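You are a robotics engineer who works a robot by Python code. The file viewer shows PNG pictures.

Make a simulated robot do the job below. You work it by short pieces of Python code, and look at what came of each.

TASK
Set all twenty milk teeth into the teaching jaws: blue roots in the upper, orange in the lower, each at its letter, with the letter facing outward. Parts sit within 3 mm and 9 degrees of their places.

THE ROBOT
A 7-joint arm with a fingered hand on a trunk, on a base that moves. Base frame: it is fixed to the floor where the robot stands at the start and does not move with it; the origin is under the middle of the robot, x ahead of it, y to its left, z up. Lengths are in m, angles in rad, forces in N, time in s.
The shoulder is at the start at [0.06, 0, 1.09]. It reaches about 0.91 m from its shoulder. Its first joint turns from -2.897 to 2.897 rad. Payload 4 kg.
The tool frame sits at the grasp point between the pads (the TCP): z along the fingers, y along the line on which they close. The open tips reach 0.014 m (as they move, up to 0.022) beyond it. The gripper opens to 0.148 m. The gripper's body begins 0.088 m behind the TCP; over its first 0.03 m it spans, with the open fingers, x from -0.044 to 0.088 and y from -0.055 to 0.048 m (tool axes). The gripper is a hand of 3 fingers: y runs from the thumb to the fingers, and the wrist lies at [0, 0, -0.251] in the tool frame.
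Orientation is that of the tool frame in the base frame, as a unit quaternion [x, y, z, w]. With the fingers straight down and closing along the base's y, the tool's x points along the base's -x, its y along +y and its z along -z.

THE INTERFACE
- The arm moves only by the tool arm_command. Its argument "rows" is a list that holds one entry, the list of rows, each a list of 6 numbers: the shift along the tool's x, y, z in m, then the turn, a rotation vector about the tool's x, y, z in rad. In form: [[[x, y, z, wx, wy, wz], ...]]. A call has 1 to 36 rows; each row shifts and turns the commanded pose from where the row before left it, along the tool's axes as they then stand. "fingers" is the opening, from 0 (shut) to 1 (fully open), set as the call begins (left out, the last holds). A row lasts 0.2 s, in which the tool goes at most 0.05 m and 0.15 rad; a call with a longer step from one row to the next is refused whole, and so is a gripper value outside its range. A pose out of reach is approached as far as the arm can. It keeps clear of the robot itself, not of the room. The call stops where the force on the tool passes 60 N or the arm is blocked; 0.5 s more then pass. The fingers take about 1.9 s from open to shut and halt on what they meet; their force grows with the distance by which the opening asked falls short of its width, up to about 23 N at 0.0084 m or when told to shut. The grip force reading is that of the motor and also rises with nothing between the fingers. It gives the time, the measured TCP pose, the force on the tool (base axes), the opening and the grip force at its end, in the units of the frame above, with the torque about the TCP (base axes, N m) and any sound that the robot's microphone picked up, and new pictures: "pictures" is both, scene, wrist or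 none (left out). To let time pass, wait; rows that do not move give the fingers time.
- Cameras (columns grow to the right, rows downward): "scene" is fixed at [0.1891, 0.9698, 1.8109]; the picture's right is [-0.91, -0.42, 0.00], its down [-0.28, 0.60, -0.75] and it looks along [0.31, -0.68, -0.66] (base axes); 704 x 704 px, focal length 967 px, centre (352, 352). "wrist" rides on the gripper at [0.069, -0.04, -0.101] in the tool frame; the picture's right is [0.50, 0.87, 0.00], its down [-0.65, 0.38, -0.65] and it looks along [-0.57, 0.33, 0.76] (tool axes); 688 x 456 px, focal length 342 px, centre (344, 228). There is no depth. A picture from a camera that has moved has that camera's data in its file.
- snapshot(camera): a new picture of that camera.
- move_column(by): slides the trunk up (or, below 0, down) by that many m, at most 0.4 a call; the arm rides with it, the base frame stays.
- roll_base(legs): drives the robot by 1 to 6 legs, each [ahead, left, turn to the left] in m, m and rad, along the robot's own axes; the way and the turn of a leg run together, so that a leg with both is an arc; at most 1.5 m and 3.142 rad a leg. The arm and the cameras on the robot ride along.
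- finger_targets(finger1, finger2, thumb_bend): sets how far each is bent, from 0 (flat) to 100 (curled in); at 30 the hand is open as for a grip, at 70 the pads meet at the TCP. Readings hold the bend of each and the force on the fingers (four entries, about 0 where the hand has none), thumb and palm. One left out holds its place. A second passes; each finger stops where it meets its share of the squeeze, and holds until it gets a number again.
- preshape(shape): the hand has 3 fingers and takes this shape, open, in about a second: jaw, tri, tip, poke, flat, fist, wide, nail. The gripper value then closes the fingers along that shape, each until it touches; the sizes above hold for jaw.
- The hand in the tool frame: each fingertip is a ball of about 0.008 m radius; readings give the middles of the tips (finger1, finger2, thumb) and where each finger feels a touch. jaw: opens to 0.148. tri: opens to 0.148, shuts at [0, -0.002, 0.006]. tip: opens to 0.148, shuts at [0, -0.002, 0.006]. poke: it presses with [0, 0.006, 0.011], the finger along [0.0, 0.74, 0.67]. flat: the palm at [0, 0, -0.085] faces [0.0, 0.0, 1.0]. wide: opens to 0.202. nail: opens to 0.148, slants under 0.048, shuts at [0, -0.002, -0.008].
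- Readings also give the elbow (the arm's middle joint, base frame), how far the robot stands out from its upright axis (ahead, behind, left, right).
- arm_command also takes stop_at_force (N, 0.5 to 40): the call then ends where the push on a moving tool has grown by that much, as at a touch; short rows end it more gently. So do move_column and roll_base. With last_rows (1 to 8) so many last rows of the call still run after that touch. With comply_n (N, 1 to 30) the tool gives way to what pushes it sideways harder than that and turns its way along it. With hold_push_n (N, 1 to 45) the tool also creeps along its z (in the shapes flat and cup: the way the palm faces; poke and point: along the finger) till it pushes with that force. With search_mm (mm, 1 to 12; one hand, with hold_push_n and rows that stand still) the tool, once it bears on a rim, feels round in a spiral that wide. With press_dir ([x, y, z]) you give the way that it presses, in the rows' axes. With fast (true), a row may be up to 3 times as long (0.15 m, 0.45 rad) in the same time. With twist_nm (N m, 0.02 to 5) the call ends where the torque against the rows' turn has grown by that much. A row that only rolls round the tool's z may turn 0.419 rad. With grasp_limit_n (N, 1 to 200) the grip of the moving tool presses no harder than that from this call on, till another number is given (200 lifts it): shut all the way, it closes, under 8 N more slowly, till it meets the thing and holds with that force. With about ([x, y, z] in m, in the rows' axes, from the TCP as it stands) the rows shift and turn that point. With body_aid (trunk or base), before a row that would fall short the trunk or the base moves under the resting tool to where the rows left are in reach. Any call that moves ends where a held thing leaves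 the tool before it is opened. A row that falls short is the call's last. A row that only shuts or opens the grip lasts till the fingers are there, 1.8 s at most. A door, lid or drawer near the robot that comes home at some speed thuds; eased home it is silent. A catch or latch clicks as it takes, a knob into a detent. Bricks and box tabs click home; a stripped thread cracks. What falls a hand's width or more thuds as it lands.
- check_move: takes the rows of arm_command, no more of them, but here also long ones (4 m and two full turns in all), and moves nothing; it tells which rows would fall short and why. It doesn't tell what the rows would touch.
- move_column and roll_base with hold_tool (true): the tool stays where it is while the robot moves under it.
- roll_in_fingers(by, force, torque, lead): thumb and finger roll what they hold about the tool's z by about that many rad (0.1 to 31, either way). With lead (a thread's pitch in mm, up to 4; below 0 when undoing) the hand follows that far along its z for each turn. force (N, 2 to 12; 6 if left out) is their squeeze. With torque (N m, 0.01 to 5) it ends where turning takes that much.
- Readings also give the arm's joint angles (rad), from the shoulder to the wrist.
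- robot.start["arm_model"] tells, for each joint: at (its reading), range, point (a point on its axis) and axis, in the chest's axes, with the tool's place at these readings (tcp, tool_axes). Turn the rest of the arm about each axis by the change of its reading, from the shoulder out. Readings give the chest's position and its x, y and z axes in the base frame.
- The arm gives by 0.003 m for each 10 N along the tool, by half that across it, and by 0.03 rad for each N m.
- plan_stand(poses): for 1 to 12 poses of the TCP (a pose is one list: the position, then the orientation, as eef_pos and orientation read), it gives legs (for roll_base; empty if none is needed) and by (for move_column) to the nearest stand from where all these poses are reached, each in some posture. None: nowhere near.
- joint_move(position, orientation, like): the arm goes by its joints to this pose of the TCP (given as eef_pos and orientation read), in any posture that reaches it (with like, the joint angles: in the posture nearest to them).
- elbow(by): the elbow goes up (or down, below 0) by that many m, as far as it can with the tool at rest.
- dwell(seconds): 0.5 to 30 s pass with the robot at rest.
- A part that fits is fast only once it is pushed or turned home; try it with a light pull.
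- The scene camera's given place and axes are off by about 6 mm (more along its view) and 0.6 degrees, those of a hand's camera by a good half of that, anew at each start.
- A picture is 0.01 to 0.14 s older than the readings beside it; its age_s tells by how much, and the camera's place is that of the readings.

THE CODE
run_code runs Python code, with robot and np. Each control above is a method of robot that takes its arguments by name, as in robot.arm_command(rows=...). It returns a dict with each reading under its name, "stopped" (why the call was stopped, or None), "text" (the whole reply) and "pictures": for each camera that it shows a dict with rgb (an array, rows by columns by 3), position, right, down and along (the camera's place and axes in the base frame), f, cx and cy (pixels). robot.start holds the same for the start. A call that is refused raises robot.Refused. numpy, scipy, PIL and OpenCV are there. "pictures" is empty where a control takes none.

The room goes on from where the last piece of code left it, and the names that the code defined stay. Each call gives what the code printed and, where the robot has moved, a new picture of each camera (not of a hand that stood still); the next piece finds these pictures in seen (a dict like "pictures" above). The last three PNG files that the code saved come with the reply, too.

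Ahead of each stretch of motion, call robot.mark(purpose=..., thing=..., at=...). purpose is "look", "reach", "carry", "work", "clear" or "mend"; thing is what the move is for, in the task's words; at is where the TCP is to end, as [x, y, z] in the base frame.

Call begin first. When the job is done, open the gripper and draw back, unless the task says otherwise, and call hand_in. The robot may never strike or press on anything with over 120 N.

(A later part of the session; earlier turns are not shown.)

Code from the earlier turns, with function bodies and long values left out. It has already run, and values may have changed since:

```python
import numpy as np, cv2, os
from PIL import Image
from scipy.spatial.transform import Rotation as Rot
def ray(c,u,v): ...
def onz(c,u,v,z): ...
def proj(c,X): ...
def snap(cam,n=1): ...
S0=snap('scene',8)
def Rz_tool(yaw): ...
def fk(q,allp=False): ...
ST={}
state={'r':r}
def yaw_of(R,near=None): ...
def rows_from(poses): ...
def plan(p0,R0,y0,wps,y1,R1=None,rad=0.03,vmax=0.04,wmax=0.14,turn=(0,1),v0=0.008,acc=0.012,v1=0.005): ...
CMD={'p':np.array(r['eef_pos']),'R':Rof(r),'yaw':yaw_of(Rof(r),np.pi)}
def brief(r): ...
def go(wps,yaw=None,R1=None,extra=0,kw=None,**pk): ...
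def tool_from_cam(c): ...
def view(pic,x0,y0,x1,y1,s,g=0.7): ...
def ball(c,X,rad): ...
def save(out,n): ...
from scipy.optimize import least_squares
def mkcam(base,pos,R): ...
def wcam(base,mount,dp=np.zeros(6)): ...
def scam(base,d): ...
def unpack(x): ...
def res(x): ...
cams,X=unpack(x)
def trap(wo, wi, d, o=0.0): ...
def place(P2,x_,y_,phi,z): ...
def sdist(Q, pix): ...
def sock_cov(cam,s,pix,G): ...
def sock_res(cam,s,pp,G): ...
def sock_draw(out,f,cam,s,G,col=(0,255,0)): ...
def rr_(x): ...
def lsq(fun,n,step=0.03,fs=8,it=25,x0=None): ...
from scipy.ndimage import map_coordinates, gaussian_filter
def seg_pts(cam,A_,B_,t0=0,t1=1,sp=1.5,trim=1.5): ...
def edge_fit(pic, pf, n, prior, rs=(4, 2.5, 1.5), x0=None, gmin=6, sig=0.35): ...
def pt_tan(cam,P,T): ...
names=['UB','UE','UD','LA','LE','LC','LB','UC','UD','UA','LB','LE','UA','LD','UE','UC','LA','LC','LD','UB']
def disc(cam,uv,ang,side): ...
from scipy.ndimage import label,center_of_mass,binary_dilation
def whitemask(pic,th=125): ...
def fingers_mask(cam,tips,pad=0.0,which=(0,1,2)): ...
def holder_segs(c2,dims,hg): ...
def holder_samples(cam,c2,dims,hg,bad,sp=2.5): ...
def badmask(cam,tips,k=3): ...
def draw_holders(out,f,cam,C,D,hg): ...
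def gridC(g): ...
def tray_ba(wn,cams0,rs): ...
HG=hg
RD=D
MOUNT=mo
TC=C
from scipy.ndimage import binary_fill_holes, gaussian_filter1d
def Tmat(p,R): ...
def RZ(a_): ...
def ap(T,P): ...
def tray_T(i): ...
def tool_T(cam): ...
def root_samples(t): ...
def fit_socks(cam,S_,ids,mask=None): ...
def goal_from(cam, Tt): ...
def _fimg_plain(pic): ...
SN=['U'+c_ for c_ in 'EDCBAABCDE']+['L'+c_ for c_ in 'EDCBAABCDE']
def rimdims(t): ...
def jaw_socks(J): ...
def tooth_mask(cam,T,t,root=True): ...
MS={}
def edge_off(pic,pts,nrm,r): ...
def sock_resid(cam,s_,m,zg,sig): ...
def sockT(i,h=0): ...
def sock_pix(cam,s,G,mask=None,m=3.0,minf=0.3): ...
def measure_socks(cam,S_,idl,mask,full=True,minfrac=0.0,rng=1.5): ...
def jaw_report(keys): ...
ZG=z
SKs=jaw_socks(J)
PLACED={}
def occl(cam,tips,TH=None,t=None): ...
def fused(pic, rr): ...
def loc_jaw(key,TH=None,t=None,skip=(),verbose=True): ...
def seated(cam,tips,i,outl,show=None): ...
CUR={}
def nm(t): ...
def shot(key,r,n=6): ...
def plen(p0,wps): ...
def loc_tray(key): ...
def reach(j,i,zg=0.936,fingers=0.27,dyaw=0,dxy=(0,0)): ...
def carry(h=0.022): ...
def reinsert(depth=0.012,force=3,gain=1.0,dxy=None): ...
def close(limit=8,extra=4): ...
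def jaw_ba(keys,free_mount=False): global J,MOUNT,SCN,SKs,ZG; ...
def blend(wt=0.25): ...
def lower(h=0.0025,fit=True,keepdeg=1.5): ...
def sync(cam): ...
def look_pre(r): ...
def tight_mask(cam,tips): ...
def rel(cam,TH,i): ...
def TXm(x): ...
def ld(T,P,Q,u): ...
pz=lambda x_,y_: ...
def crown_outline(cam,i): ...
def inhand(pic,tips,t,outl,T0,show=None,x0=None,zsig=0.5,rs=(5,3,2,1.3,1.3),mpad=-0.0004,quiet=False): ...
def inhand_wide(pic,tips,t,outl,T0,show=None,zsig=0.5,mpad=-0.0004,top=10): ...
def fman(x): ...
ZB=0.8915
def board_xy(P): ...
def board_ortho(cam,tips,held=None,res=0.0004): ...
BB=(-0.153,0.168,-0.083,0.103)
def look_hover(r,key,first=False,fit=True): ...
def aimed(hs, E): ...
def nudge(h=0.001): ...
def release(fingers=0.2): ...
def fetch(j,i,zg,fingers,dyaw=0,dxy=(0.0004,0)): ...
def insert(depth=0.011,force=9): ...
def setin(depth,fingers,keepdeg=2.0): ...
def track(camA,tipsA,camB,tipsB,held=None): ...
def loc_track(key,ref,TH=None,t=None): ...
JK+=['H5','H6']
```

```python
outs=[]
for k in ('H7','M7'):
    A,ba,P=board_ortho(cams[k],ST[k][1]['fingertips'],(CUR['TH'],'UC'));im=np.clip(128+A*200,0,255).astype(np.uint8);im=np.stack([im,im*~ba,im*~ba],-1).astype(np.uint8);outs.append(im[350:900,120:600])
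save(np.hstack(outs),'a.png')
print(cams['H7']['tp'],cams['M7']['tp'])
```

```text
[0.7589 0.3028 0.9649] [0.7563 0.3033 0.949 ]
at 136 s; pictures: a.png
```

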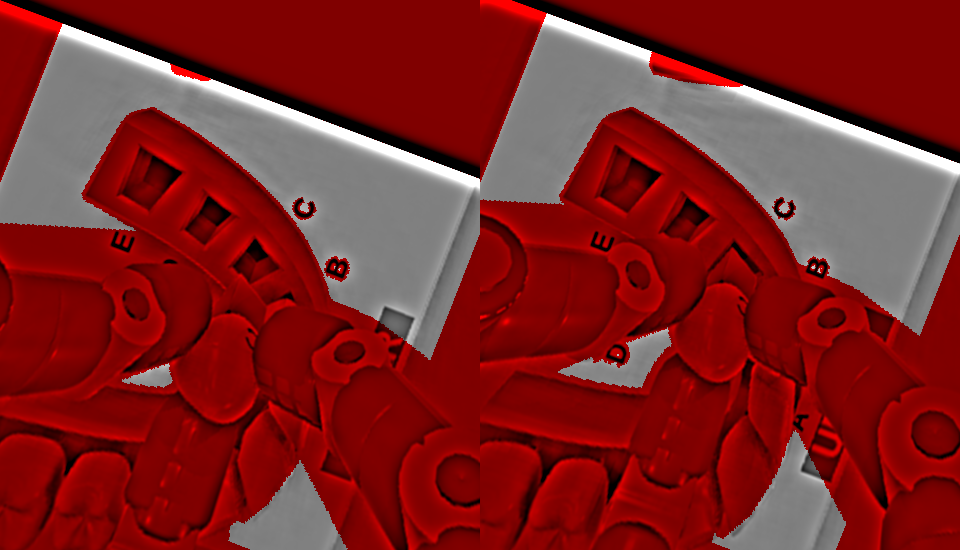

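```python
def board_ortho(cam,tips,held=None,res=0.0004):
    xs=np.arange(0.50,0.92,res);ys=np.arange(0.15,0.48,res);X,Y=np.meshgrid(xs,ys,indexing='ij');P=np.stack([X,Y,np.full_like(X,ZB)],-1)
    d=P-cam['position'];zz=d@cam['along'];uv=proj(cam,P).astype(np.float32)-0.5;I=cam['rgb'].astype(np.float32)
    pink=((I[...,0]-I[...,1]>0.22*I[...,0]+4)&(I[...,2]>0.62*I[...,1])).astype(np.uint8);pink=cv2.morphologyEx(pink,cv2.MORPH_OPEN,np.ones((5,5),np.uint8))>0
    pink=binary_fill_holes(cv2.morphologyEx(pink.astype(np.uint8),cv2.MORPH_CLOSE,np.ones((9,9),np.uint8)))
    bad=binary_dilation(pink,iterations=2)|binary_dilation(occl(cam,tips,*(held or (None,None))),iterations=1);bad[:4]=bad[-4:]=True;bad[:,:4]=bad[:,-4:]=True
    g=cv2.remap(np.log(I.mean(2)+12),uv[...,0],uv[...,1],cv2.INTER_CUBIC,borderMode=cv2.BORDER_REPLICATE);b_=cv2.remap(bad.astype(np.uint8),uv[...,0],uv[...,1],cv2.INTER_NEAREST,borderValue=1)>0
    u,v=board_xy(P);b_|=(zz<0.05)|(-d[...,2]/np.linalg.norm(d,axis=-1)<0.5)|(u<BB[0])|(u>BB[1])|(v<BB[2])|(v>BB[3])
    return (gaussian_filter(g,0.8)-gaussian_filter(g,8)).astype(np.float32),b_,P
BB=(-0.156,0.168,-0.083,0.092)
old=cams['M7']['tp'].copy();cam=loc_track('M7','H7',CUR['TH'],'UC');print(((cam['tp']-old)*1e3).round(2))
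fetch(2,8,0.936,0.27,dxy=(0.0002,0.0))
```

```text
tracked 1 marks rms 0.01 8(0.0,0.0) 9(0.1,0.0) fix [-0.15  0.63 -0.37] true-cmd [-2.13  1.39 17.68]
[-0.02 -0.   -0.05]
t 139.4 p [ 0.7015 -0.1388  0.9389] yaw 182.3 zaxis [ 0.0061 -0.0059] err mm [-4.4  1.7  2.9] F [0.4, 0.2, -0.8] w 0.0407 g 0.1 stop None
tray fix [ 0.84 -0.18  0.57 -0.61 -0.18 -0.86] true-cmd [-3.48  1.55  3.56] score 297 of 406
hand - target mm [-3.48  1.55  3.56] tips [[0.0247, 0.0138, 0.0062], [-0.0259, 0.0138, 0.0065], [0.0004, -0.0279, 0.0053]]
too far off
at 139 s; pictures: scene, wrist, a.png, pre.png
```

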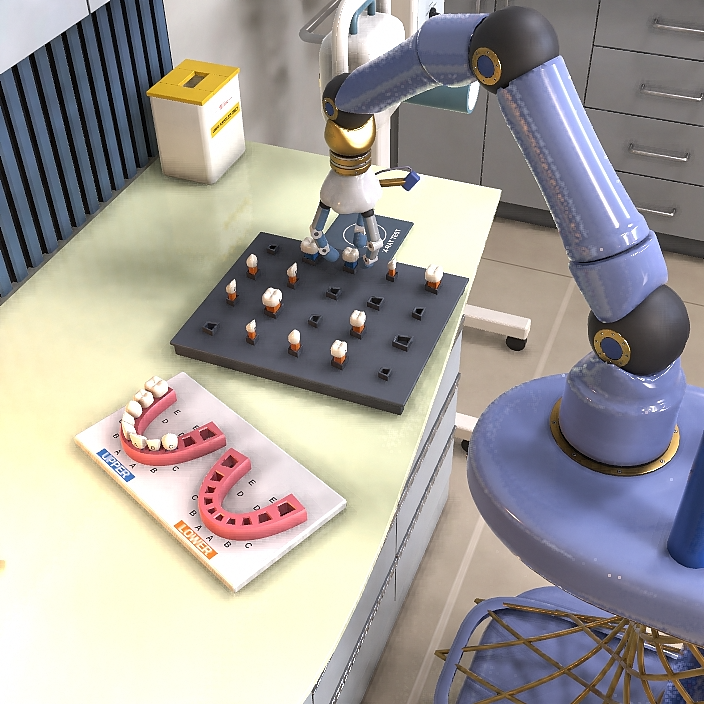

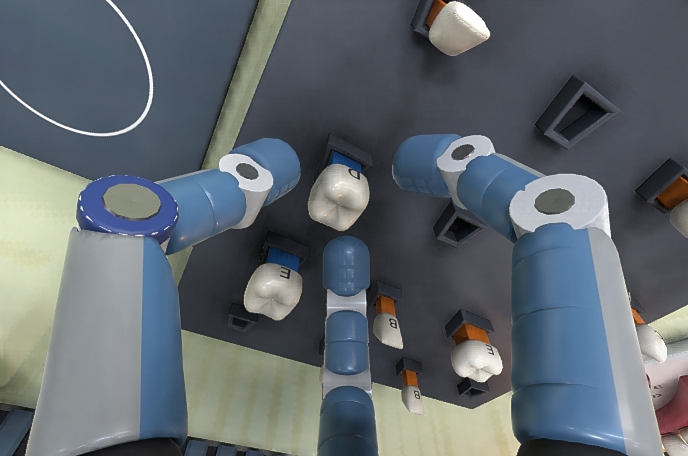

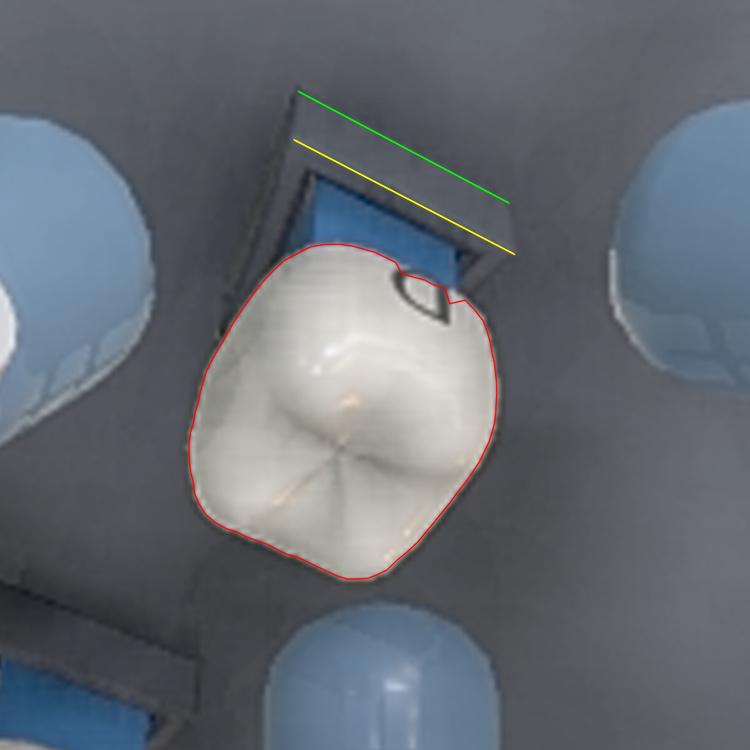

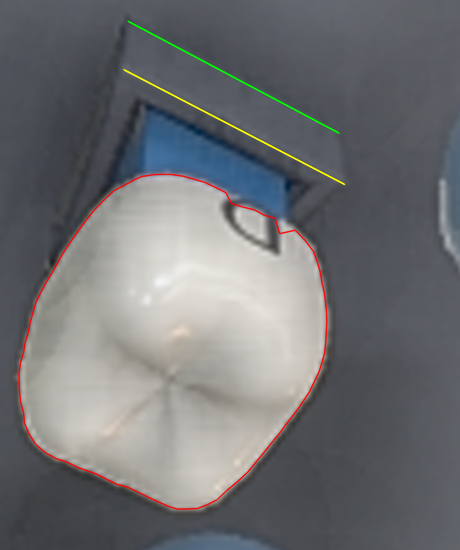

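```python
r=robot.dwell(seconds=0.5);brief(r);print(r['joint angles'],state['r']['joint angles'],r['chest position'],state['r']['chest position']);look_pre(r);os.remove('a.png')
```

```text
t 139.9 p [ 0.7016 -0.1387  0.9389] yaw 182.3 zaxis [ 0.0061 -0.0059] err mm [-0.9  0.2 -0.7] F [-0.1, 0.0, 0.4] w 0.0407 g 0.0 stop None
[0.38, 0.574, -0.056, 1.639, 0.037, 0.927, -2.056] [0.38, 0.574, -0.056, 1.637, 0.035, 0.927, -2.056] [0.1896, 0.0626, 1.0902] [0.1895, 0.0626, 1.0903]
tray fix [ 0.98 -0.25  0.55 -0.51 -0.06 -0.59] true-cmd [ 0.21  0.05 -0.05] score 293 of 406
hand - target mm [-3.27  1.6   3.51] tips [[0.0247, 0.0138, 0.0062], [-0.0259, 0.0138, 0.0065], [0.0004, -0.0279, 0.0053]]
at 140 s; pictures: scene, wrist
```

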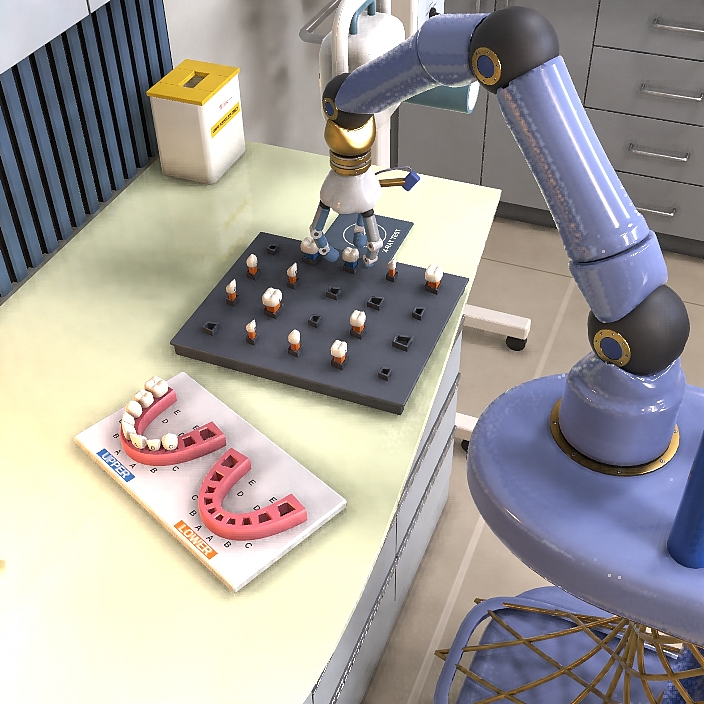

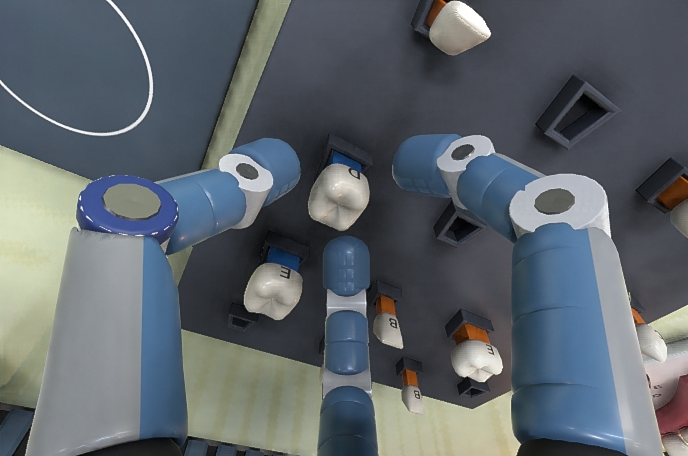

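```python
if close(): carry()
```

```text
t 141.4 p [ 0.7032 -0.1386  0.9377] yaw 182.3 zaxis [ 0.0082 -0.0078] err mm [-2.4  1.6  1.7] F [-0.5, -0.2, -0.2] w 0.0193 g 5.4 stop None
 forces [3.5, 5.3, 0.0, 0.0, 5.4, 0.0] tips [[0.014, 0.008, 0.0055], [-0.016, 0.0088, 0.0056], [0.0001, -0.0177, 0.0058]] touch [[0.0096, 0.0052, 0.0069], [-0.0101, 0.0061, 0.0076], [-0.0001, -0.0117, 0.0066]]
t 145.6 p [0.7458 0.2861 0.9667] yaw 141.9 zaxis [ 0.0012 -0.0025] err mm [ 4.5 -0.4 -0.8] F [-0.2, 0.1, -0.7] w 0.0188 g 5.3 stop None
  next best by 2: [ 0.9  3.3 -0.3 -1.9  4.9 -0.5]
in hand: shift mm [1.01 3.41 0.  ] turn deg [-2.1  4.9 -0.4] score 66 of 115 root at [-1.67 -2.53 34.01]
jaw fix [-0.47  0.65 -0.14  0.06  0.16  0.6 ] true-cmd [ 4.25 -0.45 -1.02] 8(0.0,-0.0) 9(-0.0,0.0)
 target socket seen at [ 0.02 -0.03 -0.57] part 0.85
root off aim mm [-4.67  0.1  21.08] deg [-2.4  4.7 -0.4]
at 146 s; hardest press of base, trunk or arm so far: 55 N; pictures: scene, wrist, a.png
```

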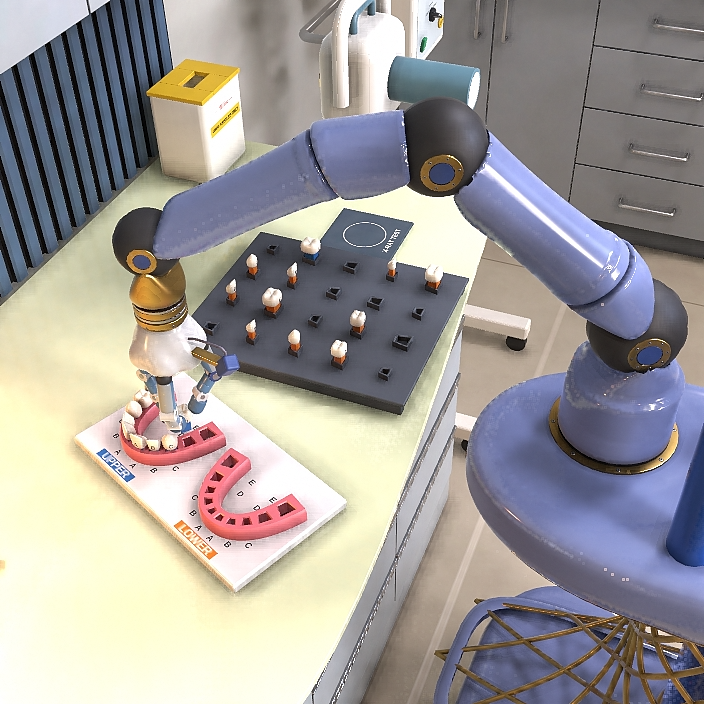

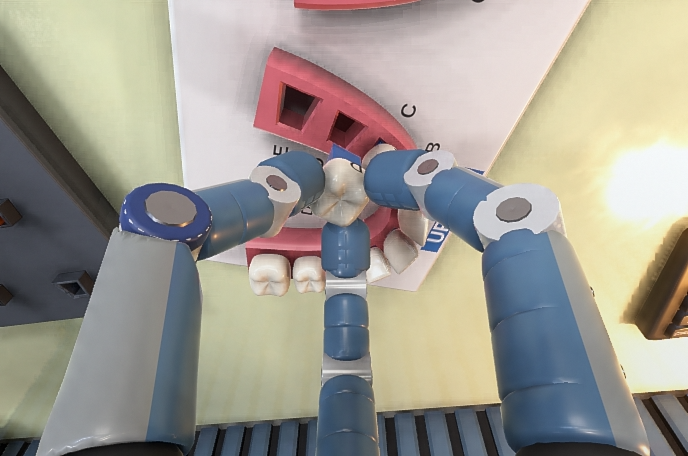

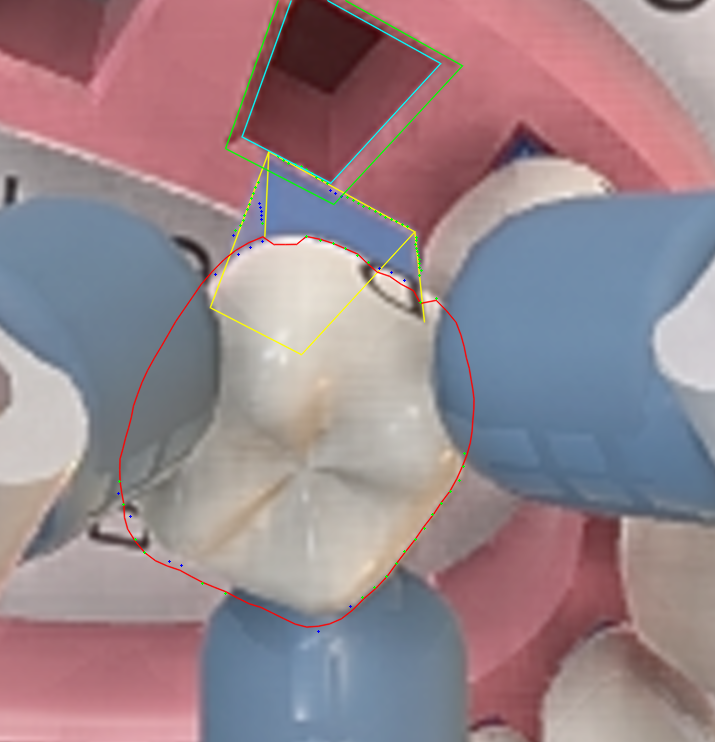

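```python
Snow=snap('scene',6)
fs=sorted(f_ for f_ in os.listdir('pics') if f_.endswith('scene.png'));print(len(fs),fs[-12:])
box=(290,0,500,180)
o1=view(S0,*box,3.4,1.0)[0];o2=view(Snow,*box,3.4,1.0)[0];save(np.hstack([o1,o2]),'a.png')
g0=cv2.cvtColor(S0['rgb'],cv2.COLOR_RGB2GRAY).astype(np.float32);g1=cv2.cvtColor(Snow['rgb'],cv2.COLOR_RGB2GRAY).astype(np.float32)
for bx in ((315,0,400,100),(420,45,485,95),(140,55,250,185)):
    print(bx,cv2.phaseCorrelate(g0[bx[1]:bx[3],bx[0]:bx[2]],g1[bx[1]:bx[3],bx[0]:bx[2]]))
cS=cams['S'];print('ring',onz(cS,364,235,0.879))
for u in [(362,70),(343,100),(343,30),(322,80),(402,80),(362,130),(472,90),(395,82),(365,10)]:
    p_,d_=ray(cS,*u);print(u,[(p_+d_*(y_-p_[1])/d_[1]).round(3) for y_ in (-0.18,-0.26)])
rr=ST['P8'][1];T_,pts=fk(rr['joint angles'],True);print([(np.array(rr['chest position'])+q).round(3) for q in pts])
rr=ST['P6'][1];T_,pts=fk(rr['joint angles'],True);print([(np.array(rr['chest position'])+q).round(3) for q in pts])
```

```text
106 ['424_scene.png', '440_scene.png', '456_scene.png', '464_scene.png', '472_scene.png', '481_scene.png', '482_scene.png', '483_scene.png', '484_scene.png', '485_scene.png', '486_scene.png', '487_scene.png']
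(315, 0, 400, 100) ((-0.021940105845615676, -0.024801925160616634), 0.9729434404373168)
(420, 45, 485, 95) ((-0.06948995371499223, 0.04763309954152106), 0.98493229203754)
(140, 55, 250, 185) ((-0.02614414921690411, 0.45667952468518536), 0.9197241962103196)
ring [ 0.7378 -0.2646  0.879 ]
(362, 70) [array([ 0.701, -0.18 ,  1.219]), array([ 0.737, -0.26 ,  1.177])]
(343, 100) [array([ 0.731, -0.18 ,  1.168]), array([ 0.769, -0.26 ,  1.123])]
(343, 30) [array([ 0.729, -0.18 ,  1.272]), array([ 0.766, -0.26 ,  1.234])]
(322, 80) [array([ 0.763, -0.18 ,  1.193]), array([ 0.803, -0.26 ,  1.149])]
(402, 80) [array([ 0.641, -0.18 ,  1.215]), array([ 0.673, -0.26 ,  1.173])]
(362, 130) [array([ 0.702, -0.18 ,  1.127]), array([ 0.738, -0.26 ,  1.078])]
(472, 90) [array([ 0.541, -0.18 ,  1.22 ]), array([ 0.566, -0.26 ,  1.178])]
(395, 82) [array([ 0.652, -0.18 ,  1.21 ]), array([ 0.684, -0.26 ,  1.168])]
(365, 10) [array([ 0.696, -0.18 ,  1.304]), array([ 0.731, -0.26 ,  1.269])]
[array([0.25 , 0.063, 0.929]), array([0.25 , 0.063, 1.09 ]), array([0.3  , 0.042, 1.175]), array([ 0.447, -0.019,  1.353]), array([ 0.542, -0.063,  1.321]), array([ 0.701, -0.139,  1.189]), array([ 0.701, -0.139,  1.119])]
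[array([0.251, 0.061, 0.929]), array([0.251, 0.061, 1.09 ]), array([0.331, 0.034, 1.146]), array([ 0.536, -0.037,  1.245]), array([ 0.64 , -0.072,  1.25 ]), array([ 0.84 , -0.138,  1.185]), array([ 0.839, -0.138,  1.115])]
at 146 s; hardest press of base, trunk or arm so far: 55 N; pictures: a.png
```

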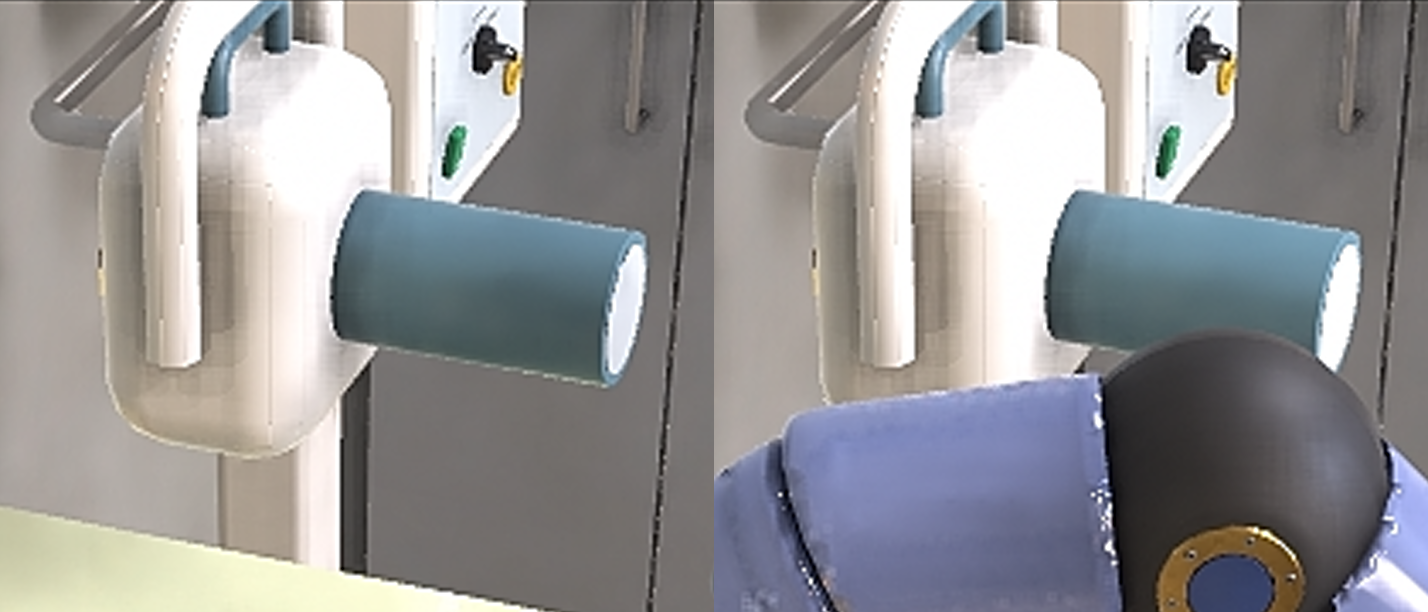

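```python
print(state['r']['finger forces'],state['r']['fingertips'],state['r'].get('touch'))
def fossa3(key,j,uv):
    p_,d_=ray(cams[key],*uv);Ti=np.linalg.inv(tray_T(j));Q=ap(Ti,p_+d_*np.linspace(0.1,0.16,3000)[:,None]);return Q[np.linalg.norm(Q[:,:2],axis=1).argmin()]
F3=fossa3('P8',2,(270+341/5,115+450/5));print(F3*1e3)
pic,rr=ST['H8'];cam=wcam(pic,MOUNT);TT=tool_T(cam);print(proj(cam,ap(TT@CUR['TH'],F3)),(285+305/5.5,115+467/5.5))
o0=view(pic,305,135,375,235,9,0.9);o=view(pic,305,135,375,235,9,0.9)
V=np.c_[trap(*RD['UD']),np.zeros(4)]
def manual(pic,t,pts,lines,show=None):
    cam=wcam(pic,MOUNT);TT=tool_T(cam);piv=np.array([0,0,0.027])
    def TX(x): R=Rot.from_rotvec(np.radians(x[3:6])).as_matrix();return CUR['T0']@Tmat(piv-R@piv+x[:3]*1e-3,R)
    def f(x):
        T=TT@TX(x);o=[(proj(cam,ap(T,P))-u)/s_ for P,u,s_ in pts]
        for P,Q,u,s_ in lines:
            a_,b_=proj(cam,ap(T,np.array([P,Q])));n=np.array([b_[1]-a_[1],a_[0]-b_[0]]);o.append([(np.array(u)-a_)@n/np.linalg.norm(n)/s_])
        return np.concatenate(o+[[x[2]/1.0,x[3]/6,x[4]/6,x[5]/8]])
    s_=least_squares(f,np.zeros(6));print('manual',s_.x.round(2),s_.fun.round(1),(TX(s_.x)[:3,3]*1e3).round(2));return TX(s_.x),s_.x
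CUR['TH'],CUR['x']=inhand(pic,rr['fingertips'],'UD',CUR['outl'],CUR['T0'],o,x0=CUR['x'],rs=(1.5,1.2),zsig=2)
cv2.circle(o[0],tuple(o[1](proj(cam,ap(TT@CUR['TH'],F3))).astype(int)),3,(255,0,0),1)
save(np.hstack([o0[0],o[0]]),'a.png')
```

```text
[4.0, 5.9, 0.0, 0.1, 6.3, 0.0] [[0.0139, 0.0084, 0.0043], [-0.0161, 0.0077, 0.0058], [0.0001, -0.0177, 0.0058]] [[0.0102, 0.005, 0.0054], [-0.0097, 0.0045, 0.0066], [-0.0001, -0.0114, 0.0065]]
[-0.0333  0.0618 32.2997]
[338.638  200.2364] (340.45454545454544, 199.9090909090909)
in hand: shift mm [ 1.01  3.41 -0.01] turn deg [-2.1  5.  -0.3] score 65 of 115 root at [-1.68 -2.52 34.02]
at 146 s; hardest press of base, trunk or arm so far: 55 N; pictures: a.png
```

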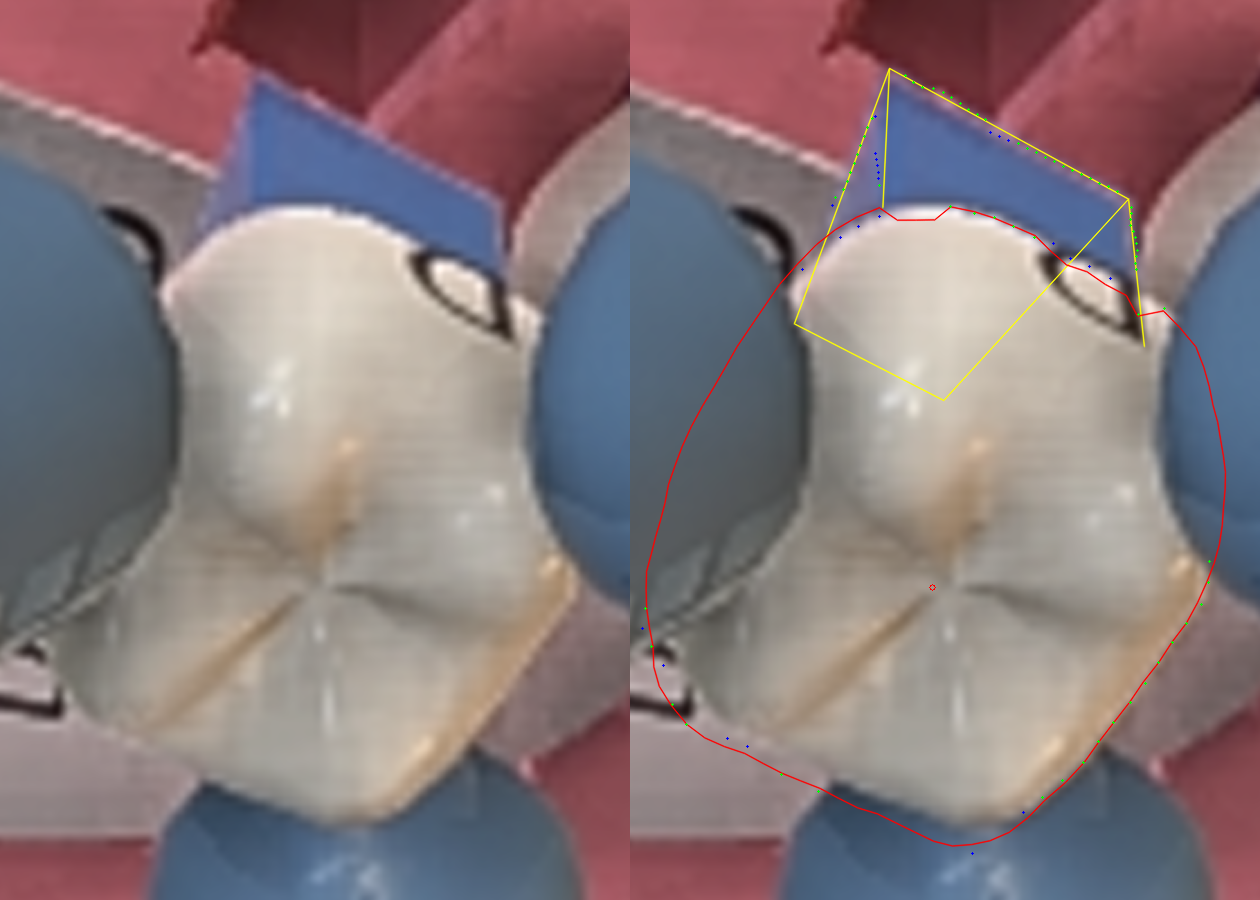

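```python
cp=CUR['camP'];CUR['T0']=np.linalg.inv(Tmat(cp['tp']+[0.0016,0.0001,-0.0012],cp['tR']))@tray_T(2);print(CUR['T0'][:3,3]*1e3)
pz=lambda x_,y_:np.array([305+x_/9,135+y_/9])
Tm,xm=manual(pic,'UD',[(F3,pz(320,585),0.4),(V[1],pz(257,70),0.4),(V[0],pz(501,203),0.4)],[(V[1],V[2],pz(192,240),0.5),(V[1],V[1]+[0,0,0.01],pz(250,205),0.4),(V[0],V[0]+[0,0,0.01],pz(506,285),0.5)])
o=view(pic,305,135,375,235,8,0.9)
CUR['TH'],CUR['x']=inhand(pic,rr['fingertips'],'UD',CUR['outl'],CUR['T0'],o,x0=xm,rs=(2,1.5,1.2),zsig=1.5)
print(proj(cam,ap(TT@CUR['TH'],F3)),pz(320,585));save(o[0],'a.png');rel(CUR['cam'],CUR['TH'],8)
```

```text
[-1.6628 -1.5236 36.4336]
manual [ 1.87  1.2   1.13 -1.15  5.58  0.3 ] [-1.1 -0.  -0.1  0.9 -1.7 -1.3 -1.  -1.8 -0.4  1.1 -0.2  0.9  0. ] [-2.43 -2.19 35.18]
in hand: shift mm [ 1.04  0.72 -0.57] turn deg [-0.8  5.  -0.6] score 73 of 116 root at [-2.99 -1.86 36.91]
[340.2345 199.4958] [340.5556 200.    ]
root off aim mm [-5.99 -0.56 18.18] deg [-1.1  4.8 -0.6]
at 146 s; hardest press of base, trunk or arm so far: 55 N; pictures: a.png
```

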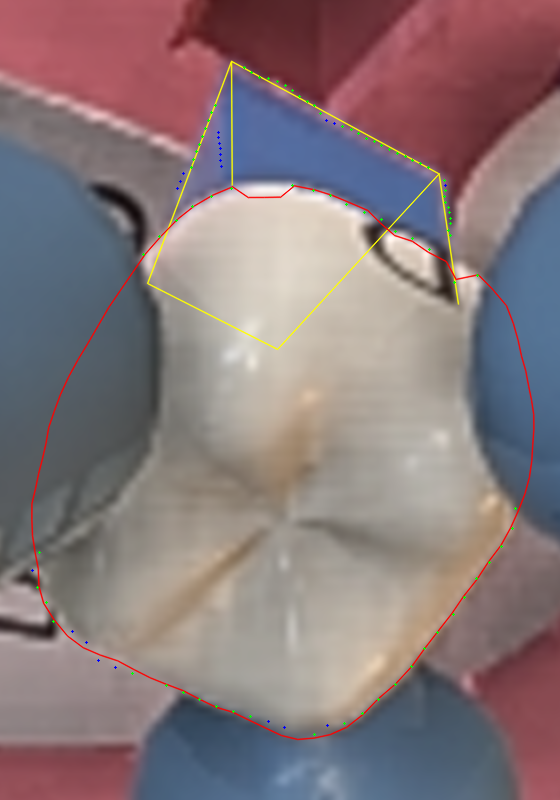

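```python
RD['UD']=np.array([0.01385,0.0089,0.0142])
CUR['TH'],CUR['x']=inhand(pic,rr['fingertips'],'UD',CUR['outl'],CUR['T0'],x0=CUR['x'],rs=(1.5,1.2),zsig=1.0)
lower(h=0.0045,keepdeg=1.5)
```

```text
in hand: shift mm [ 1.02  0.68 -0.66] turn deg [-1.   5.1 -0.8] score 78 of 119 root at [-3.03 -1.77 36.99]
t 147.1 p [0.7413 0.2876 0.9514] yaw 142.5 zaxis [-0.053   0.0243] err mm [-1.  -0.7 -1.5] F [-0.4, 1.0, 0.7] w 0.0188 g 5.1 stop None
in hand: shift mm [ 1.07  0.68 -0.69] turn deg [-0.8  5.3  0.3] score 91 of 118 root at [-3.09 -1.83 37.01]
tracked 0 marks rms 0.00 9(0.2,-0.0) fix [ 0.07  0.82 -0.14] true-cmd [-0.83  0.39 -1.45]
root off aim mm [1.   0.21 3.04] deg [-0.5  1.5 -0.4]
at 147 s; hardest press of base, trunk or arm so far: 55 N; pictures: scene, wrist, a.png
```

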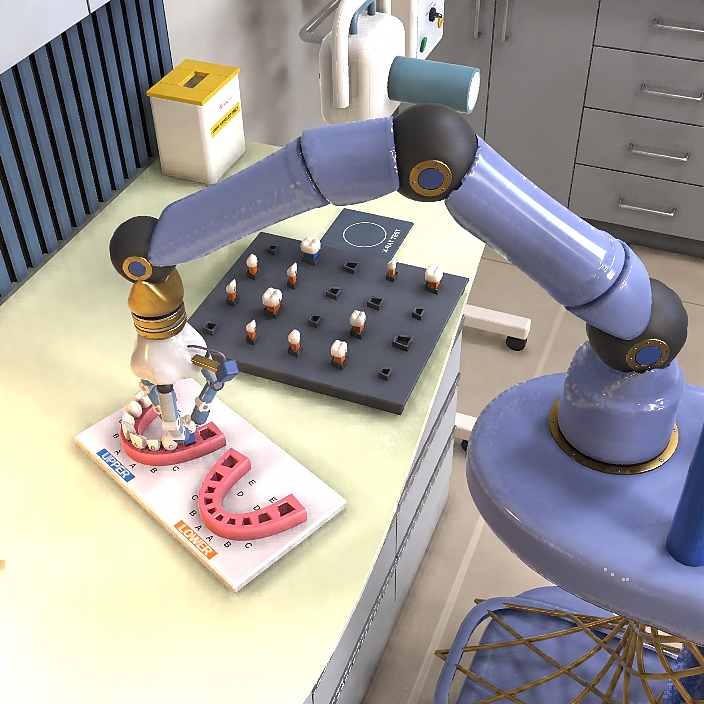

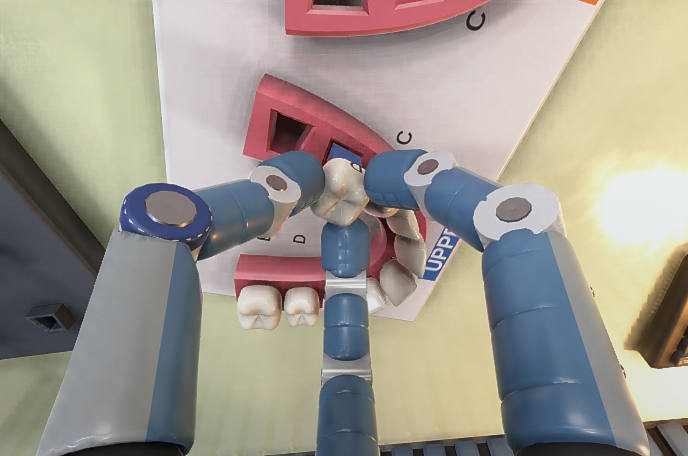

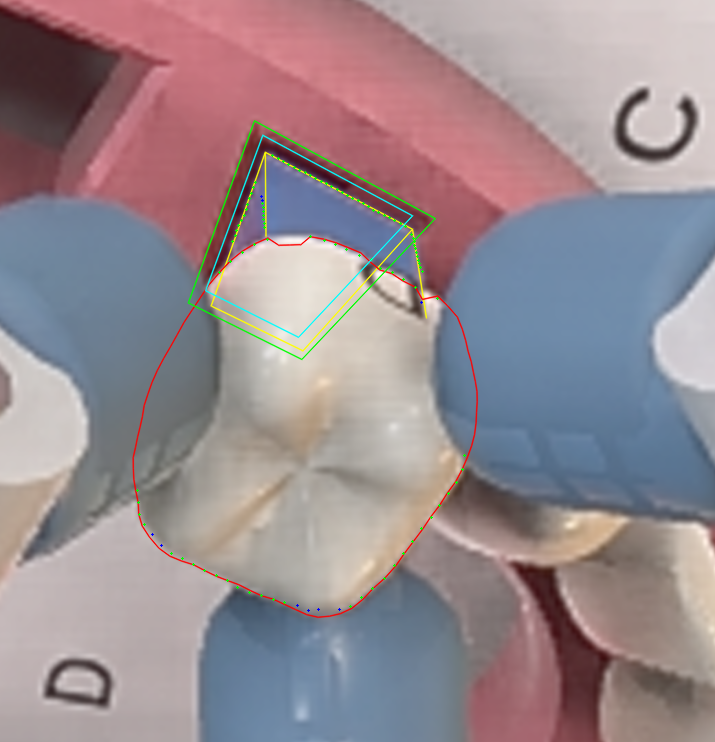

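```python
blend(0.5)
if insert(0.013): release(0.24)
```

```text
root off aim mm [0.97 0.24 3.03] deg [-0.5  1.5 -0.4]
t 148.9 p [0.7417 0.2867 0.9458] yaw 142.5 zaxis [-0.0549  0.0249] err mm [-0.7 -1.6 10.4] F [0.3, 0.8, 2.6] w 0.0191 g 7.9 stop stopped in row 7: the force on the tool changed by as much as was asked; the commanded pose now lies on the row's line, as far along as the tool got
 forces [6.6, 8.1, 0.0, 0.0, 8.5, 0.0]
tracked 0 marks rms 0.00 9(0.1,-0.0) fix [ 0.13  0.59 -0.07] true-cmd [-0.58 -0.83  9.9 ]
root off aim mm [-0.09  0.97 -3.1 ] deg [-0.6  1.6 -0.3]
at 149 s; hardest press of base, trunk or arm so far: 55 N; pictures: scene, wrist, a.png
```

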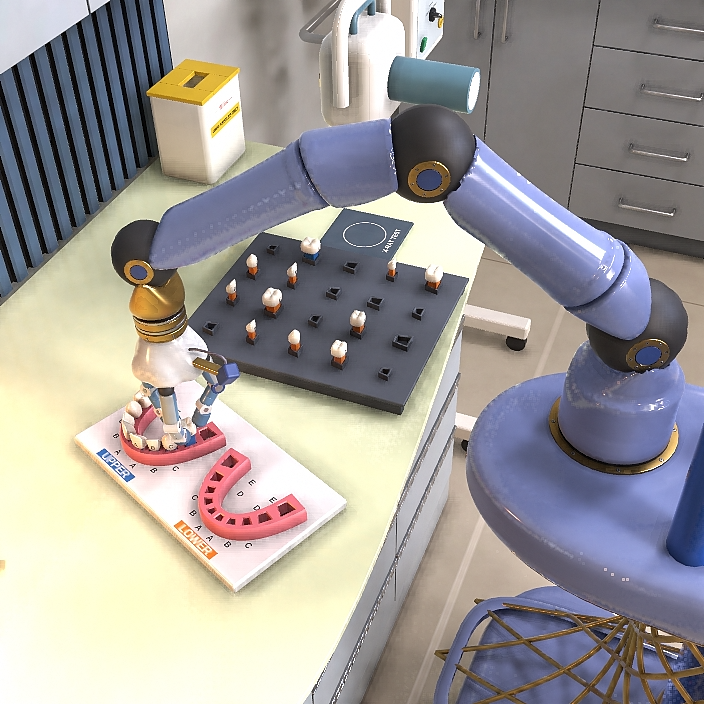

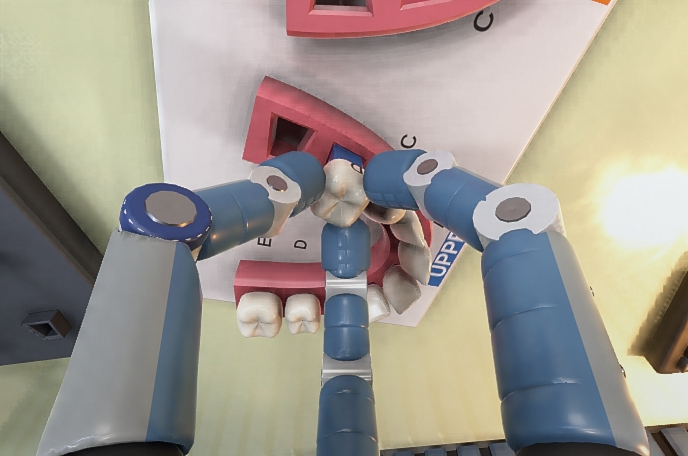

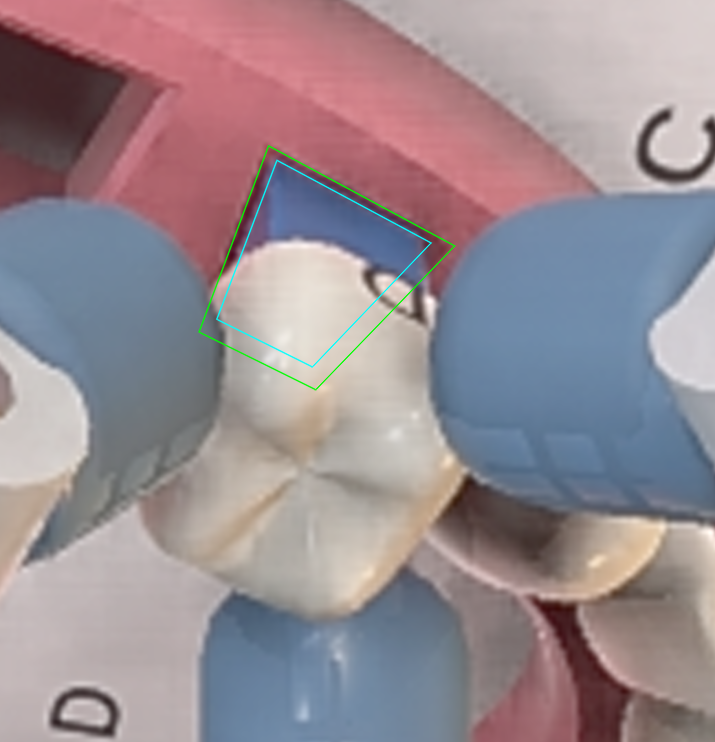

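```python
def reinsert(depth=0.012,force=9,gain=0.9,dxy=None,up=0.0004):
    i=CUR['i'];E=CUR['E'];h=E[2,3];e=-gain*E[:2,3] if dxy is None else np.array(dxy);dxy=sockT(i)[:3,:3]@np.r_[e,0];p0=CMD['p']
    zs=[-up,0.001]+list(np.linspace(0.001,h+depth,int(np.ceil((h+depth)/0.003))+1)[1:])
    poses=[(p0,CMD['R'])]+[(p0+dxy-[0,0,z_],CMD['R']) for z_ in zs]
    r=robot.arm_command(rows=[rows_from(poses)],stop_at_force=force);state['r']=r;CMD['p']=poses[-1][0].copy();brief(r);print(' forces',r['finger forces'])
    if r['stopped']: look_hover(r,'X%d'%i,fit=False);return False
    return True
if reinsert(0.014): release(0.24)
```

```text
t 150.5 p [0.7412 0.2877 0.9342] yaw 142.5 zaxis [-0.0549  0.0249] err mm [-1.1 -0.5 -0.2] F [1.3, 0.8, 0.4] w 0.0177 g 5.4 stop None
 forces [3.9, 6.3, 0.0, 0.0, 5.7, 0.1]
t 151.7 p [0.7407 0.2875 0.934 ] yaw 142.5 zaxis [-0.053   0.0243] err mm [-1.6 -0.7 -0.4] F [0.7, -0.4, 0.3] w 0.0353 g 0.1 stop None
tracked 0 marks rms 0.00 9(0.0,-0.1) fix [-0.24  0.1  -0.13] true-cmd [-1.19 -0.96 -0.47]
seated 8: root depth mm 19.4 xy [-0.  0.] deg [-0.2 -0.5 -1.2] score 62 of 85
at 152 s; hardest press of base, trunk or arm so far: 55 N; pictures: scene, wrist, a.png
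```

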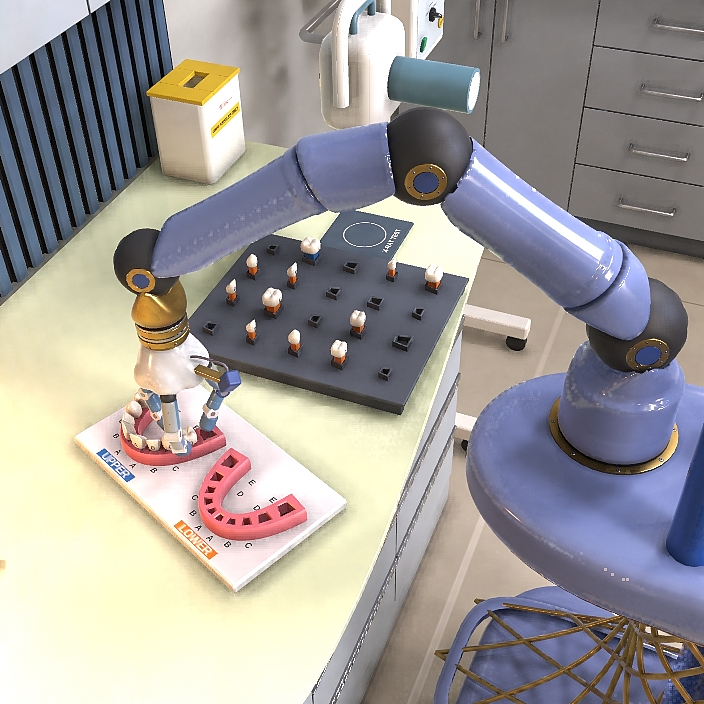

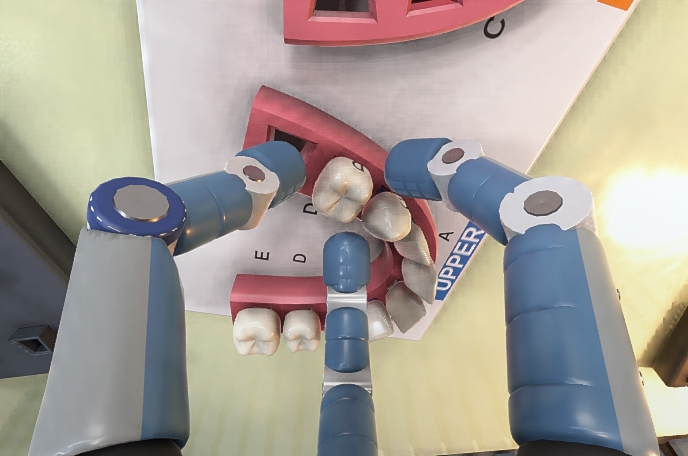

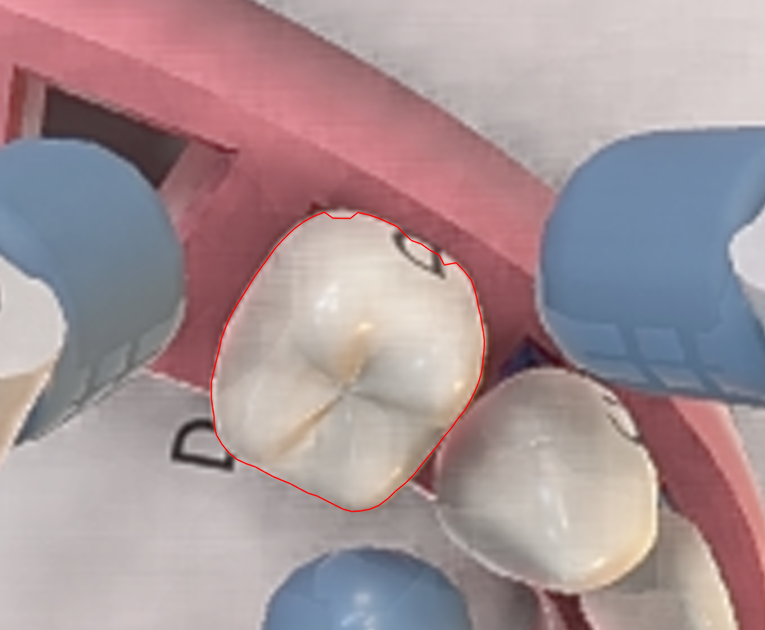

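```python
def reach(j,i,zg=0.936,fingers=0.27,dyaw=0,dxy=(0,0),lean=0):
    t=names[j];assert t==SN[i] and j not in PLACED.values() and i not in PLACED
    yw=HG['phi']+np.radians(dyaw);R1=Rot.from_rotvec([-np.radians(lean),0,0]).as_matrix()@Rz_tool(yw)
    tgt=np.r_[TC[j]+RZ(HG['phi'])[:2,:2]@np.array(dxy),zg-0.006]-0.006*R1[:,2];CUR.clear();CUR.update(j=j,i=i,t=t,tgt=tgt,dyaw=dyaw,lean=lean)
    robot.mark(purpose="reach",thing=nm(t),at=tgt.round(4).tolist())
    p=tgt;p0=CMD['p'];wps=[np.r_[p0[:2],0.99],np.r_[p[:2],0.99],p];rad=0.03
    if lean: wps=[np.r_[p0[:2],0.99],np.r_[p[0],p[1]+0.04,0.99],np.r_[p[:2],0.964],p];rad=[0.03,0.02,0.012]
    L=plen(p0,wps);poses=plan(CMD['p'],CMD['R'],CMD['yaw'],wps,yw,R1,rad=rad,turn=(0.04/L,1-0.05/L),v0=0.008,acc=0.008 if not lean else 0.004)
    if lean:  # the lean is complete well before the hand nears the X-ray head
        n=len(poses);out=[]
        for k,(pp,RR) in enumerate(poses):
            g=np.clip((np.linalg.norm(pp[:2]-p0[:2])-0.01)/(0.6*np.linalg.norm(p[:2]-p0[:2])),0,1);y_=yaw_of(RR,CMD['yaw']+(yw-CMD['yaw'])*k/(n-1)) if k<n-1 else yw
            E0=Rot.from_matrix(CMD['R']@Rz_tool(CMD['yaw']).T).as_rotvec()
            out.append((pp,Rot.from_rotvec(E0*(1-g)+g*np.array([-np.radians(lean),0,0])).as_matrix()@Rz_tool(y_)))
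        poses=out;print('wrist path',[(pp-0.251*RR[:,2]).round(3).tolist() for pp,RR in poses[-9::2]])
    r=robot.arm_command(rows=[rows_from(poses)],fingers=fingers);CMD.update(p=poses[-1][0],R=poses[-1][1],yaw=yw);state['r']=r;brief(r);print(' chest',r['chest position'])
    look_pre(r)
def carry(h=0.022):
    i,t=CUR['i'],CUR['t'];Tt=sockT(i,h)@np.linalg.inv(CUR['T0']);p=Tt[:3,3];yw=SKs[i][2]+np.radians(CUR['dyaw']);p0=CMD['p'];lean=CUR.get('lean',0)
    robot.mark(purpose="carry",thing=nm(t)+' to the %s jaw'%('upper' if t[0]=='U' else 'lower'),at=Tt[:3,3].round(4).tolist())
    wps=[np.r_[p0[:2],0.998],np.r_[p[:2],0.998],p];rad=[0.04,0.022]
    if lean: wps=[p0+[0,0,0.028],np.r_[p0[0],p0[1]+0.028,0.998]]+wps[1:];rad=[0.014,0.02,0.022]
    L=plen(p0,wps);R1=RZ(SKs[i][2]-HG['phi'])@CMD['R'] if lean else None
    r=go(wps,yaw=np.degrees(yw),R1=R1,rad=rad,turn=((0.042 if not lean else 0.12)/L,1-0.035/L),v0=0.004,acc=0.005)
    look_hover(r,'H%d'%i,True)
reach(1,9,zg=0.935,fingers=0.3,dxy=(0.0003,0),lean=11)
```

```text
wrist path [[0.766, 0.04, 1.236], [0.772, -0.024, 1.236], [0.774, -0.069, 1.223], [0.774, -0.089, 1.199], [0.774, -0.089, 1.181]]
t 156.1 p [ 0.7734 -0.1358  0.936 ] yaw 181.8 zaxis [-0.0069 -0.1913] err mm [-0.4  0.9  1.1] F [-0.2, -0.2, 0.5] w 0.0438 g 0.1 stop None
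 chest [0.1927, 0.0619, 1.089]
tray fix [ 0.47 -1.35  0.4  -0.92 -0.29  0.01] true-cmd [ 0.36 -0.98  0.71] score 220 of 313
hand - target mm [ 0.36 -0.98  0.71] tips [[0.0261, 0.0155, 0.0063], [-0.026, 0.0153, 0.0058], [-0.0003, -0.0299, 0.006]]
at 156 s; hardest press of base, trunk or arm so far: 55 N; pictures: scene, wrist, a.png
```

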